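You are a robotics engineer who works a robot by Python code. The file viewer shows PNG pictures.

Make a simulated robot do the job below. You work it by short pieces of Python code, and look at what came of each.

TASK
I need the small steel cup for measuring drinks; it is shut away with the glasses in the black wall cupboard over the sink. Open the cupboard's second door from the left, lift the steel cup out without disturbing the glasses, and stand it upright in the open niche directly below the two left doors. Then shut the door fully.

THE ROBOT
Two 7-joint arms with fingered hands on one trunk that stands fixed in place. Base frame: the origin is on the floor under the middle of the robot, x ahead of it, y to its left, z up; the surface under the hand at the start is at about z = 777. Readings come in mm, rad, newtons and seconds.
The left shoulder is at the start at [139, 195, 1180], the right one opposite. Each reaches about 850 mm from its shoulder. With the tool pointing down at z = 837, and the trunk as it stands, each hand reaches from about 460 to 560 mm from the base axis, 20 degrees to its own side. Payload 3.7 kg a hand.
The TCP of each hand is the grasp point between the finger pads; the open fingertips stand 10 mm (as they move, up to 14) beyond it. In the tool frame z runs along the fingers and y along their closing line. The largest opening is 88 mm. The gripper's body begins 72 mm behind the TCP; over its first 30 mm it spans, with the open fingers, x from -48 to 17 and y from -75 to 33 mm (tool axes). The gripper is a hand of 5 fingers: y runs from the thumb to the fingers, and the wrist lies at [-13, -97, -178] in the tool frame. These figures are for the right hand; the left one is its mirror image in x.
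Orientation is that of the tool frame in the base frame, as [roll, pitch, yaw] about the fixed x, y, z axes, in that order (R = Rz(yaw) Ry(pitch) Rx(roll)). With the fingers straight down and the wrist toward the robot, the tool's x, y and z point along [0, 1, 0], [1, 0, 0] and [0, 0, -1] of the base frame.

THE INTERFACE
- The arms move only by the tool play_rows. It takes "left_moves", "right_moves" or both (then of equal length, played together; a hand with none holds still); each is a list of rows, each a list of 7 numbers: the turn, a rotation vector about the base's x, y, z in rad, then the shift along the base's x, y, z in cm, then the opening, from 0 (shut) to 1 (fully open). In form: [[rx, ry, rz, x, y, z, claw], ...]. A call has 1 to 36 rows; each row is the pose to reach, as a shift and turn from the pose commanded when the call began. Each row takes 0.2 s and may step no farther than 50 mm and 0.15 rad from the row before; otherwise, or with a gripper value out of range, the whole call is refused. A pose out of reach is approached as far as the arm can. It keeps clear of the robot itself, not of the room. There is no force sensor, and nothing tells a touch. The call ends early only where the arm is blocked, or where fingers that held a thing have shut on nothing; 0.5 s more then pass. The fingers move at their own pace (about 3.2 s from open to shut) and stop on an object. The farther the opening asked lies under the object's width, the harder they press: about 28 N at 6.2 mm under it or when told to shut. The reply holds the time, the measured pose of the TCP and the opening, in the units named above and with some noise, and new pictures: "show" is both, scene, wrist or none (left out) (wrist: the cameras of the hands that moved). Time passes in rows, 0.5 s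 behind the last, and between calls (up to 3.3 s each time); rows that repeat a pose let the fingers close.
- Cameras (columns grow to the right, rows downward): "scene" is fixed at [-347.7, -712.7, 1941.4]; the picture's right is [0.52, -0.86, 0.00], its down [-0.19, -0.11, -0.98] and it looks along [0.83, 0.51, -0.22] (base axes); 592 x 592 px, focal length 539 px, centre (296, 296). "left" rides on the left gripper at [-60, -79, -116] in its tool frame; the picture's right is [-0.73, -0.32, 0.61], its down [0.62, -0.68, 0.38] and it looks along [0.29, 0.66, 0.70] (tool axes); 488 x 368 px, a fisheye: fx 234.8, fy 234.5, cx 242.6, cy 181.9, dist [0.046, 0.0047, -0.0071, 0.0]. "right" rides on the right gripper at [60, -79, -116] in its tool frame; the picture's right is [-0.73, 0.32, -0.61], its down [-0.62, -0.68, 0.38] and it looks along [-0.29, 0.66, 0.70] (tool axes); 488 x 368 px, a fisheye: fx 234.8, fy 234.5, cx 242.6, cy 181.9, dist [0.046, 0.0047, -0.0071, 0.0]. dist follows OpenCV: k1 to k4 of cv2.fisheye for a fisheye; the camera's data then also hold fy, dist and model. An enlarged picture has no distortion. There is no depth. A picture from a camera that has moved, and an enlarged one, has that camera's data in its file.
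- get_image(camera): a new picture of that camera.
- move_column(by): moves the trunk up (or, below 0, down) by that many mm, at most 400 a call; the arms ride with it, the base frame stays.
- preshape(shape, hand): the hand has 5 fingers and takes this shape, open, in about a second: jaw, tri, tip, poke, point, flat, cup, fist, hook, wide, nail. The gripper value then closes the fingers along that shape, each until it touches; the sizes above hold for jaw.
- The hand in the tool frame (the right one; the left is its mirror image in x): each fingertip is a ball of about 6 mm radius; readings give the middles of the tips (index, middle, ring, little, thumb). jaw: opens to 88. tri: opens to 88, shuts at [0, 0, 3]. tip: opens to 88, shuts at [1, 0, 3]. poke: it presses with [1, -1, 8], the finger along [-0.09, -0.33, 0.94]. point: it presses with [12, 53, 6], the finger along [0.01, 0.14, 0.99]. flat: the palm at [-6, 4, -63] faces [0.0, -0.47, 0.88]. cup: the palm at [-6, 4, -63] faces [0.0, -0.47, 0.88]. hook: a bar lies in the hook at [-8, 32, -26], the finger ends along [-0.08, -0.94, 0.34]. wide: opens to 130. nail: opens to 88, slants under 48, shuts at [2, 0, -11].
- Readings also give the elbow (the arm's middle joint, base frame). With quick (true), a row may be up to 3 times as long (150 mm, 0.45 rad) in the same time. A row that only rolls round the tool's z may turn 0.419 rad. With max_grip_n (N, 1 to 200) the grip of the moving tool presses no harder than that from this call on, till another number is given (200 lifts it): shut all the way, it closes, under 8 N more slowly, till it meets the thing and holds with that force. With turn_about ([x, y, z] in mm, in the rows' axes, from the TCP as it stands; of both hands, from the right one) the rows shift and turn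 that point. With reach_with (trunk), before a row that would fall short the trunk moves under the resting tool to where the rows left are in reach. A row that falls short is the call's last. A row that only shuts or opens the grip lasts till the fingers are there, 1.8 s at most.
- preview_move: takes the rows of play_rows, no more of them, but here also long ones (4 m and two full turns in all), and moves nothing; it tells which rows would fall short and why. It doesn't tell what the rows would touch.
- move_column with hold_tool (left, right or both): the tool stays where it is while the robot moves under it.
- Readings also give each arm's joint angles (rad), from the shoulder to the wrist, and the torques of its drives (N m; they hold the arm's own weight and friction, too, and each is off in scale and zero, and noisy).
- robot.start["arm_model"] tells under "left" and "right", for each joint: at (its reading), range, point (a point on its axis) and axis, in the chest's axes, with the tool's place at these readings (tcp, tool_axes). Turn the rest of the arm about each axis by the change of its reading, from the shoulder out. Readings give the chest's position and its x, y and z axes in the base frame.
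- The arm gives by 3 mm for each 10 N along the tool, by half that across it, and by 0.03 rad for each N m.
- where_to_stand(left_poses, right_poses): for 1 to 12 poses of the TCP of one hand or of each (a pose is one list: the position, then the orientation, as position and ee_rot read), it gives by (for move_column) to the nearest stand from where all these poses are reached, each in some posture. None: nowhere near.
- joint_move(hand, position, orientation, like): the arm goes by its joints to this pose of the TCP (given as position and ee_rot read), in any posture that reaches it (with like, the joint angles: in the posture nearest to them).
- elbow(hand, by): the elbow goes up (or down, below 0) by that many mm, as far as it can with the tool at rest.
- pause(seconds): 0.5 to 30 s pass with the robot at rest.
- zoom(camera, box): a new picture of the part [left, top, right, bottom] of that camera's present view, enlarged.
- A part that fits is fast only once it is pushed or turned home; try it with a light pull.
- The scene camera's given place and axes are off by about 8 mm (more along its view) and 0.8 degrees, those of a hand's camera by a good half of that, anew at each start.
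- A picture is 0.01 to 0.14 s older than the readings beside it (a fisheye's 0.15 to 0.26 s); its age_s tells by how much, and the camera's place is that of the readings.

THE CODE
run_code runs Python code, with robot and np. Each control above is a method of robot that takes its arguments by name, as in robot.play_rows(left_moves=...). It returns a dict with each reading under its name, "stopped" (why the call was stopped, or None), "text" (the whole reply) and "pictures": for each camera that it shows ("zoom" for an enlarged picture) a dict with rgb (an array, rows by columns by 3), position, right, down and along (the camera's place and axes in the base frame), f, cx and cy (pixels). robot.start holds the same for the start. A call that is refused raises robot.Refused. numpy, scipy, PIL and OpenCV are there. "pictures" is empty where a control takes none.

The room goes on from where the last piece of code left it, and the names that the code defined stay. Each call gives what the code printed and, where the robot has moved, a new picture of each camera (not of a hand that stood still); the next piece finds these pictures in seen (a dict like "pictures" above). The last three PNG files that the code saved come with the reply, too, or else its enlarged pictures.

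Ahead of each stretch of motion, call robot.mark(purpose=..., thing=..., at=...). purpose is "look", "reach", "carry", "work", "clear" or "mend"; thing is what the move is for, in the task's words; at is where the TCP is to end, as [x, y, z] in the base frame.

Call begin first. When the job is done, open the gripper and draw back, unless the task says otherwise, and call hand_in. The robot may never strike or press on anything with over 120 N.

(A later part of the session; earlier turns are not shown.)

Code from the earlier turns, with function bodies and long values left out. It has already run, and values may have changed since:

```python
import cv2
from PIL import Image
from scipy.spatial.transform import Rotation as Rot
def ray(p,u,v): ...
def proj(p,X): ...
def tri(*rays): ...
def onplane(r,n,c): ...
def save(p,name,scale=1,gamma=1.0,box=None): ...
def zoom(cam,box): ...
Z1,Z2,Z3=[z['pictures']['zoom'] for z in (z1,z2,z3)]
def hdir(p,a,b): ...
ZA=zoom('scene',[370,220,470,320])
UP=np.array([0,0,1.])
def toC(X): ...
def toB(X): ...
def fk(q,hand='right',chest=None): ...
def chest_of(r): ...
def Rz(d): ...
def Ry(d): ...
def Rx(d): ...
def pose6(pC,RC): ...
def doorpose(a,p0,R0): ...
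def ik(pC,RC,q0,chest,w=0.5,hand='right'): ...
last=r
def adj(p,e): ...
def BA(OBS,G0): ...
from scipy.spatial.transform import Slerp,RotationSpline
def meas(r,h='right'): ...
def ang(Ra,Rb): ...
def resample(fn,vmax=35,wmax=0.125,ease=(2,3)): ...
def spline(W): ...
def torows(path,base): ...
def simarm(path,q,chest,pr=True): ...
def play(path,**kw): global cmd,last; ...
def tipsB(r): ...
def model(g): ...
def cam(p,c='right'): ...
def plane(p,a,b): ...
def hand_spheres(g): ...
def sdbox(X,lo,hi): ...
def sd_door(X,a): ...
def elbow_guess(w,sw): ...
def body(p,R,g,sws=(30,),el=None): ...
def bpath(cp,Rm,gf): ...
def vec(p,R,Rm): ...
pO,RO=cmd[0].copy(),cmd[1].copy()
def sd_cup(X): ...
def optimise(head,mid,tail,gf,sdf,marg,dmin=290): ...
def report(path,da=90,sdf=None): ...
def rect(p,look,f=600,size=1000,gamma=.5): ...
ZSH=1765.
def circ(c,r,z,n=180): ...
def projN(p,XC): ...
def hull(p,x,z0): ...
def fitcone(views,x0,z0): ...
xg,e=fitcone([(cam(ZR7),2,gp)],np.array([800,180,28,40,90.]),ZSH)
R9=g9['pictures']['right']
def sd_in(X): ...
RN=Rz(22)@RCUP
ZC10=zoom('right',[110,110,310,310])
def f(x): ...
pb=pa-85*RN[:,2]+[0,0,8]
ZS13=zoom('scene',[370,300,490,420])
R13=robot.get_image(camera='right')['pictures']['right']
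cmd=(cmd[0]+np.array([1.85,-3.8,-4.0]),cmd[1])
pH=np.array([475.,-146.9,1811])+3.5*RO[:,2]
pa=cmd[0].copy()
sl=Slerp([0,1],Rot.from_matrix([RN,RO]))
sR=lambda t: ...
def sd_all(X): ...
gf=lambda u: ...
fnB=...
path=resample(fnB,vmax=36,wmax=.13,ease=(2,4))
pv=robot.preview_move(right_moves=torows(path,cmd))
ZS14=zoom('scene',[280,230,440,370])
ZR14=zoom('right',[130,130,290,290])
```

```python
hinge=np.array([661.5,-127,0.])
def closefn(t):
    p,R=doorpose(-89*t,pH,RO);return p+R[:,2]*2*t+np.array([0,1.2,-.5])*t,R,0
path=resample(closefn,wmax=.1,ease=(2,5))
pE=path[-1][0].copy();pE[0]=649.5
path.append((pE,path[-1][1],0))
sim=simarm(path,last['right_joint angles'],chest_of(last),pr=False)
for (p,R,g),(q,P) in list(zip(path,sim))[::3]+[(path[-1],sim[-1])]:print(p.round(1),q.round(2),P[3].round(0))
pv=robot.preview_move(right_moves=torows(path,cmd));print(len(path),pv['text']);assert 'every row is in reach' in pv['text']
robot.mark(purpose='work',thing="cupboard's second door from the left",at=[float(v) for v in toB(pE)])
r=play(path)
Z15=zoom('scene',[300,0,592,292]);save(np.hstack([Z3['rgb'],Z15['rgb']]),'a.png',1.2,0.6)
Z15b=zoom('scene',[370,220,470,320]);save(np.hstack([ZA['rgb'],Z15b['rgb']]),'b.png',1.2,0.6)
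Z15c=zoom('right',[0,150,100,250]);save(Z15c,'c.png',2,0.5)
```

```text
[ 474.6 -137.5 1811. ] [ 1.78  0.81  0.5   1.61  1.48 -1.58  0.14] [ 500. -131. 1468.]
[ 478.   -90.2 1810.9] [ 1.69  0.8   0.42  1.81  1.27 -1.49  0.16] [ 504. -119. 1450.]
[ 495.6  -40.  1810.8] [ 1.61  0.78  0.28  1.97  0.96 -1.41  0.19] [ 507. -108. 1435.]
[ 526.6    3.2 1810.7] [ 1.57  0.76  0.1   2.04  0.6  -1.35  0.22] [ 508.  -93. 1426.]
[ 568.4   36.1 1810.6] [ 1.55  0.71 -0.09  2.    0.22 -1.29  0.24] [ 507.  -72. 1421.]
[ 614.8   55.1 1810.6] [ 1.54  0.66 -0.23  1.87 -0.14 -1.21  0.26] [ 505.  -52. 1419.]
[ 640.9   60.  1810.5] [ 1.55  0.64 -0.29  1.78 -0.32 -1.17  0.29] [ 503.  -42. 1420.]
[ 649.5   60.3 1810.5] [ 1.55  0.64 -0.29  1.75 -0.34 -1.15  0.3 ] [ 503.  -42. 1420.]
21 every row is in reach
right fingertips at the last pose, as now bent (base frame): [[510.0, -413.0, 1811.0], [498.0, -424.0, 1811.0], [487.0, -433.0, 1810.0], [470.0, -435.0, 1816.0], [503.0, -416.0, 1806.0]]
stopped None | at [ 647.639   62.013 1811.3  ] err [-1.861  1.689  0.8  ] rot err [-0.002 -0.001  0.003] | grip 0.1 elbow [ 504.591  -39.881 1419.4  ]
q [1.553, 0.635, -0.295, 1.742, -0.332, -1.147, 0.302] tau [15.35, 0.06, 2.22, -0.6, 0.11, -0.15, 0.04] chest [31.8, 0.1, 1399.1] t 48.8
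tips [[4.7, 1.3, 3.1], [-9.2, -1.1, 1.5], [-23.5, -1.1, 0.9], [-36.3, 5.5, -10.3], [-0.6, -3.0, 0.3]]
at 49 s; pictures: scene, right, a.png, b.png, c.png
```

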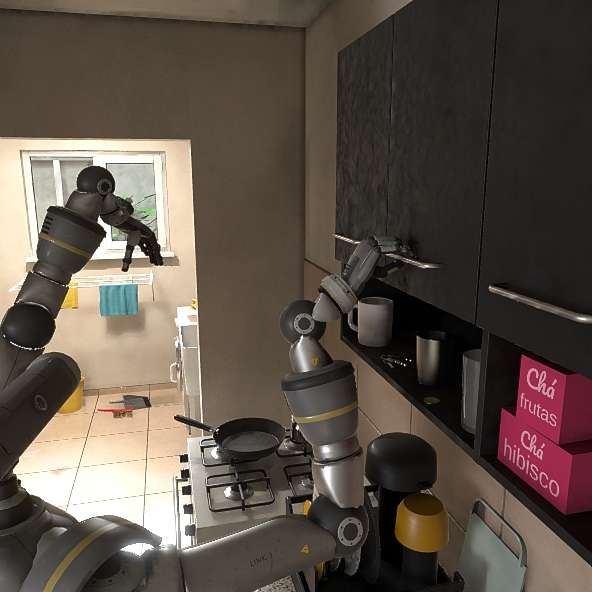

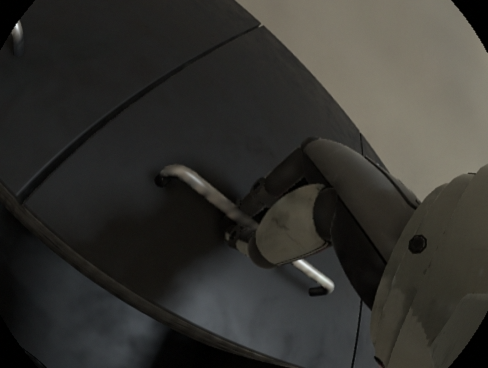

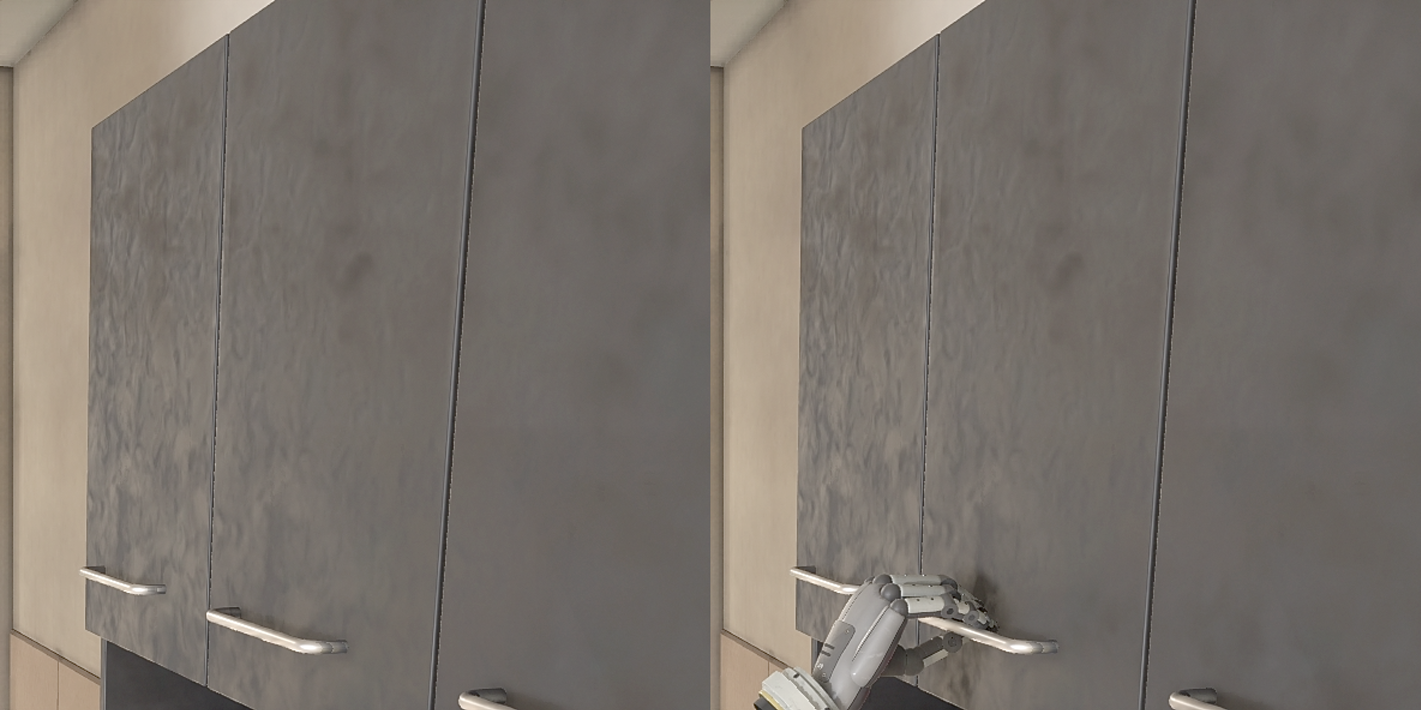

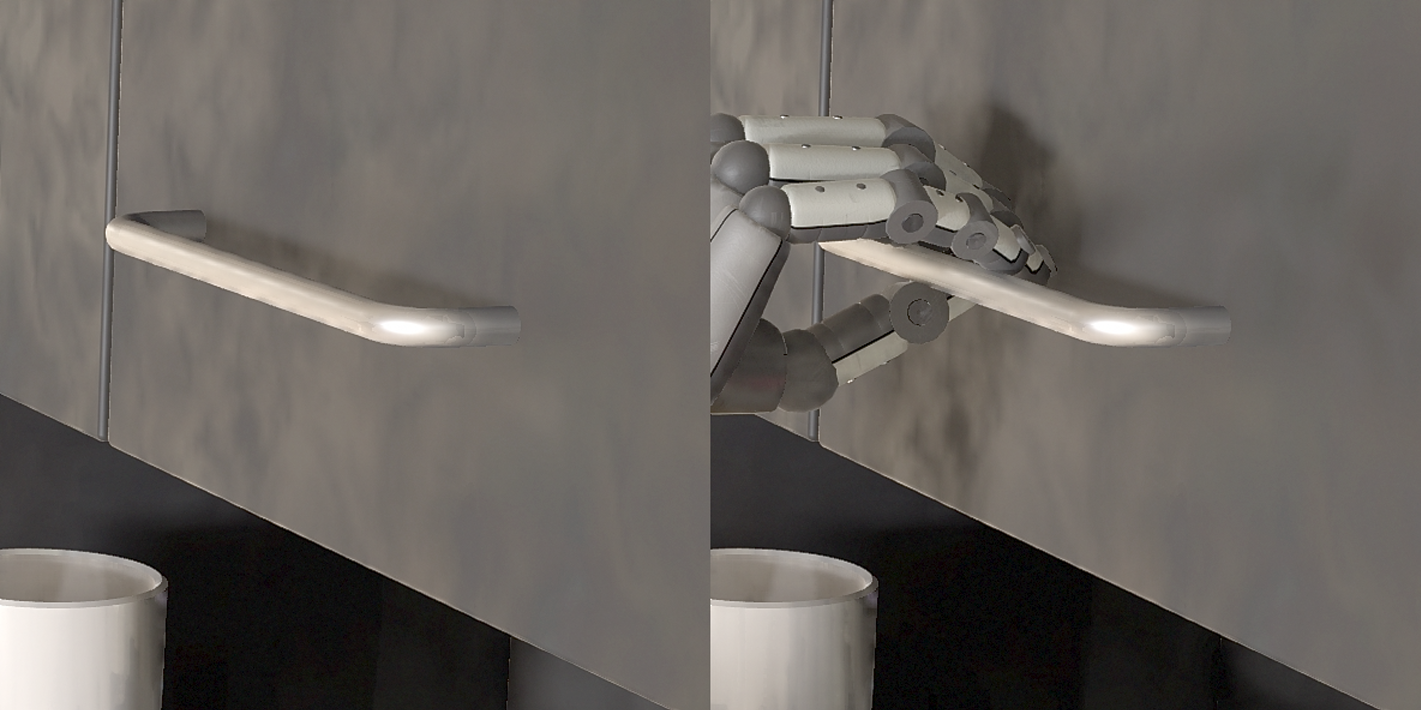

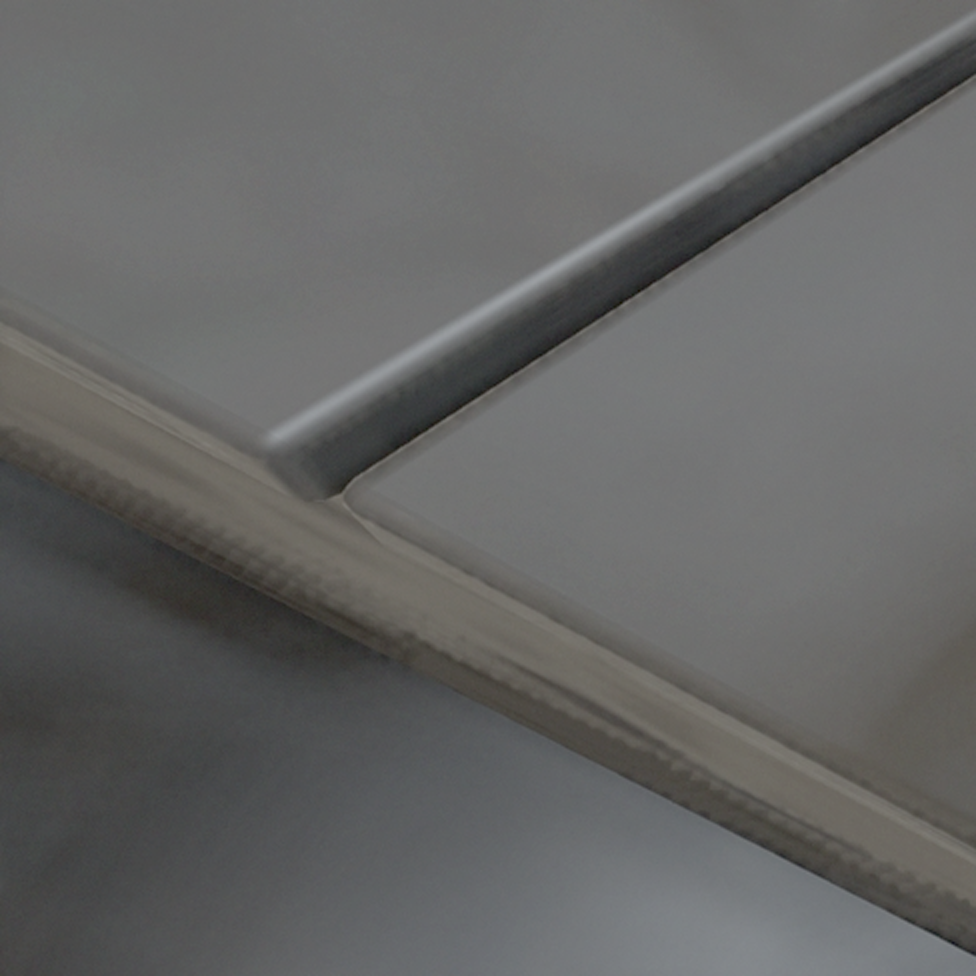

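```python
pa,Ra=cmd[0].copy(),cmd[1].copy()
pF=np.array([525,55,1785.])
path=[(pa+[-1,0,0],Ra,.05),(pa+[-1,0,0],Ra,.45)]+resample(spline([(pa+[-1,0,0],Ra,.45),(pa+[-50,0,0],Ra,.65),(pF,Ra,1)]),vmax=28,ease=(2,3))
pv=robot.preview_move(right_moves=torows(path,cmd));print(len(path),pv['text']);assert 'every row is in reach' in pv['text']
robot.mark(purpose='clear',thing="handle of the cupboard's second door",at=[float(v) for v in toB(pF)])
r=play(path)
Z16=zoom('scene',[310,180,510,380]);save(np.hstack([Z1['rgb'],Z16['rgb']]),'a.png',1.2,0.6)
Z16b=zoom('scene',[370,220,470,320]);save(np.hstack([ZA['rgb'],Z16b['rgb']]),'b.png',1.2,0.6)
Z16c=zoom('scene',[392,250,592,450]);save(np.hstack([Z2['rgb'],Z16c['rgb']]),'c.png',1.2,0.6)
ga,gb=[cv2.cvtColor(z['rgb'],cv2.COLOR_RGB2GRAY) for z in (ZA,Z16b)]
res=cv2.matchTemplate(gb[140:260,50:220],ga[160:240,70:200],cv2.TM_CCOEFF_NORMED);print('handle shift px',np.array(cv2.minMaxLoc(res)[3])-20,res.max())
```

```text
10 every row is in reach
right fingertips at the last pose, as now bent (base frame): [[417.0, -330.0, 1787.0], [406.0, -340.0, 1785.0], [395.0, -349.0, 1785.0], [378.0, -350.0, 1791.0], [410.0, -333.0, 1782.0]]
stopped None | at [ 525.805   55.437 1784.7  ] err [ 0.805  0.437 -0.3  ] rot err [-0.002  0.001  0.007] | grip 82.6 elbow [ 500.278  -22.557 1427.4  ]
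q [1.576, 0.576, -0.344, 2.119, -0.363, -1.541, 0.176] tau [17.03, -0.52, 2.44, -2.55, -0.1, 0.62, 0.03] chest [31.2, -0.4, 1398.5] t 52.9
tips [[5.1, 48.7, 1.7], [-10.3, 48.6, 3.7], [-22.7, 50.1, -0.1], [-35.2, 47.0, -16.4], [-0.7, -49.9, 0.6]]
handle shift px [0 0] 0.9906545
at 53 s; pictures: scene, right, a.png, b.png, c.png
```

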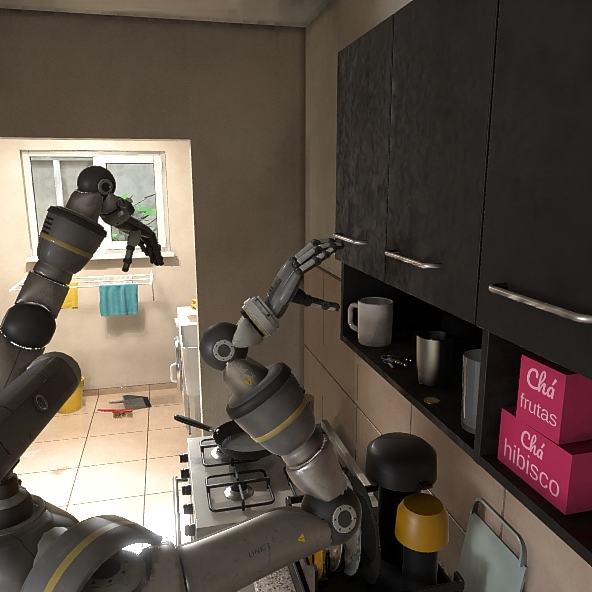

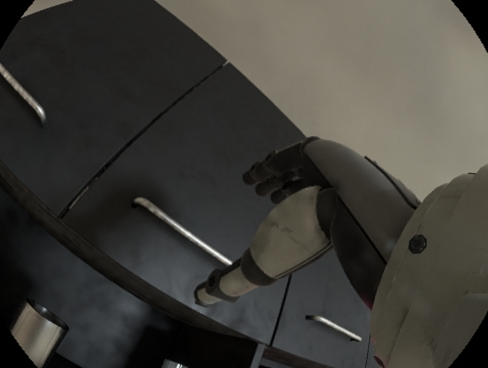

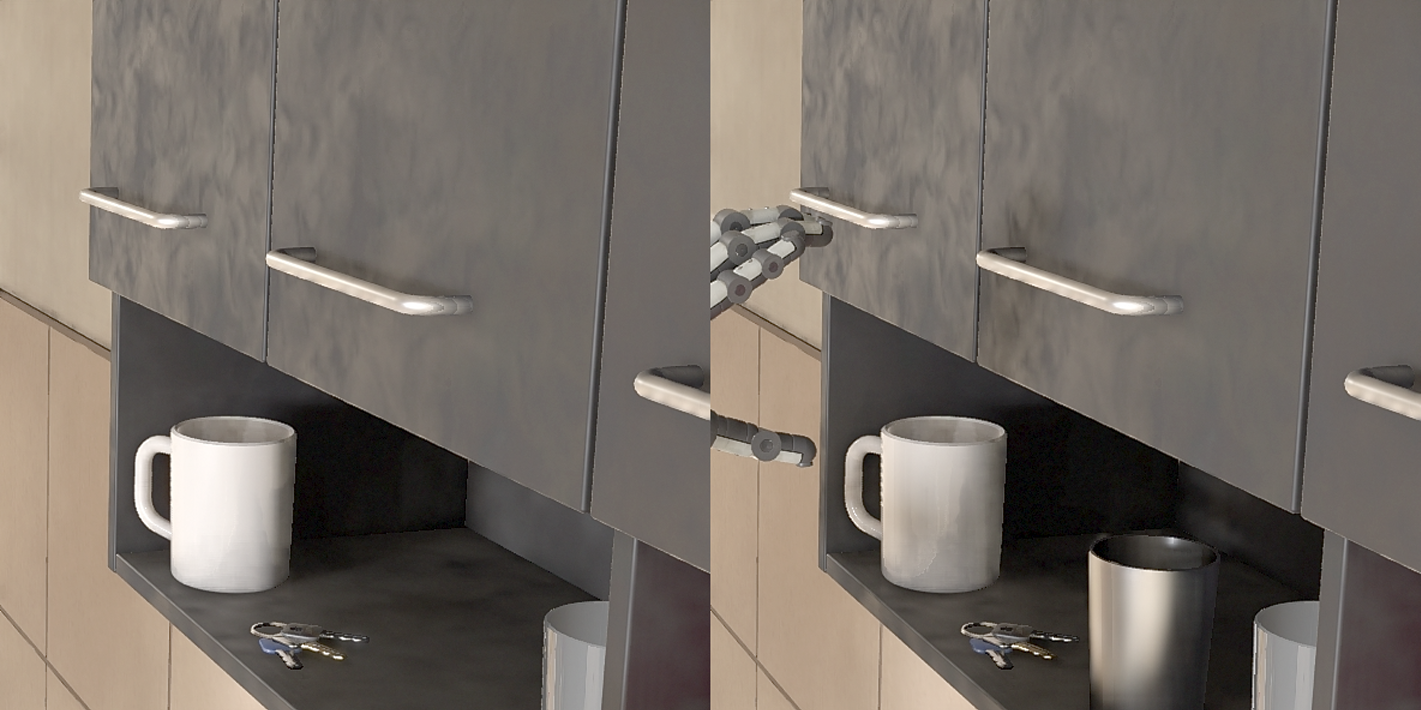

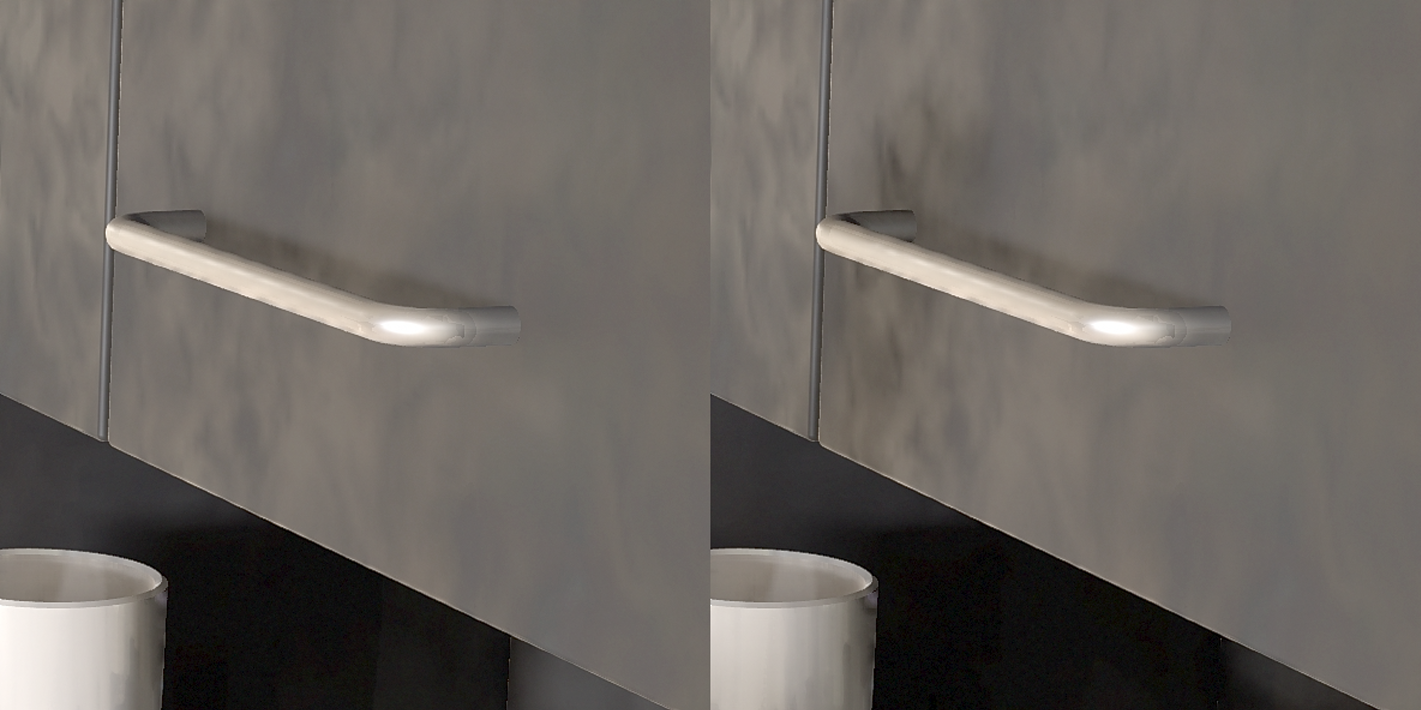

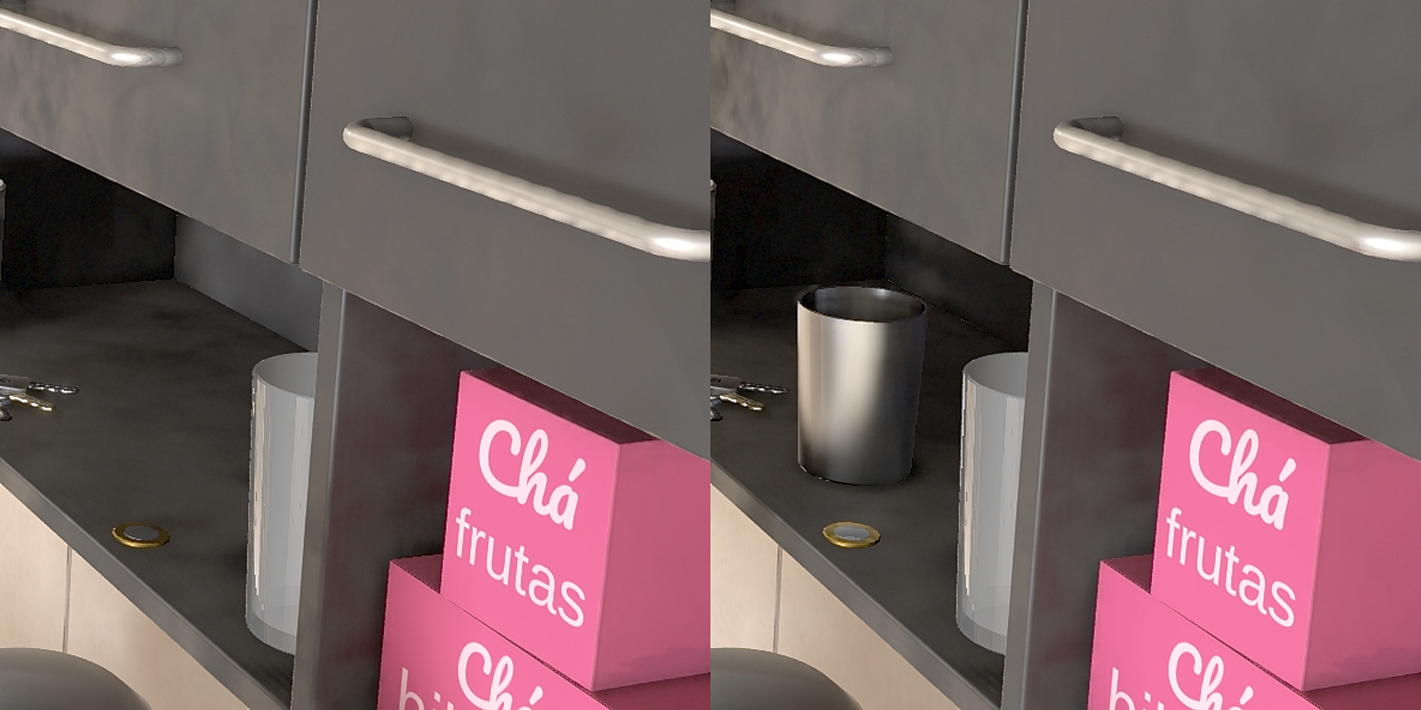

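Request:
hand_in()

```text
Handed in.
```

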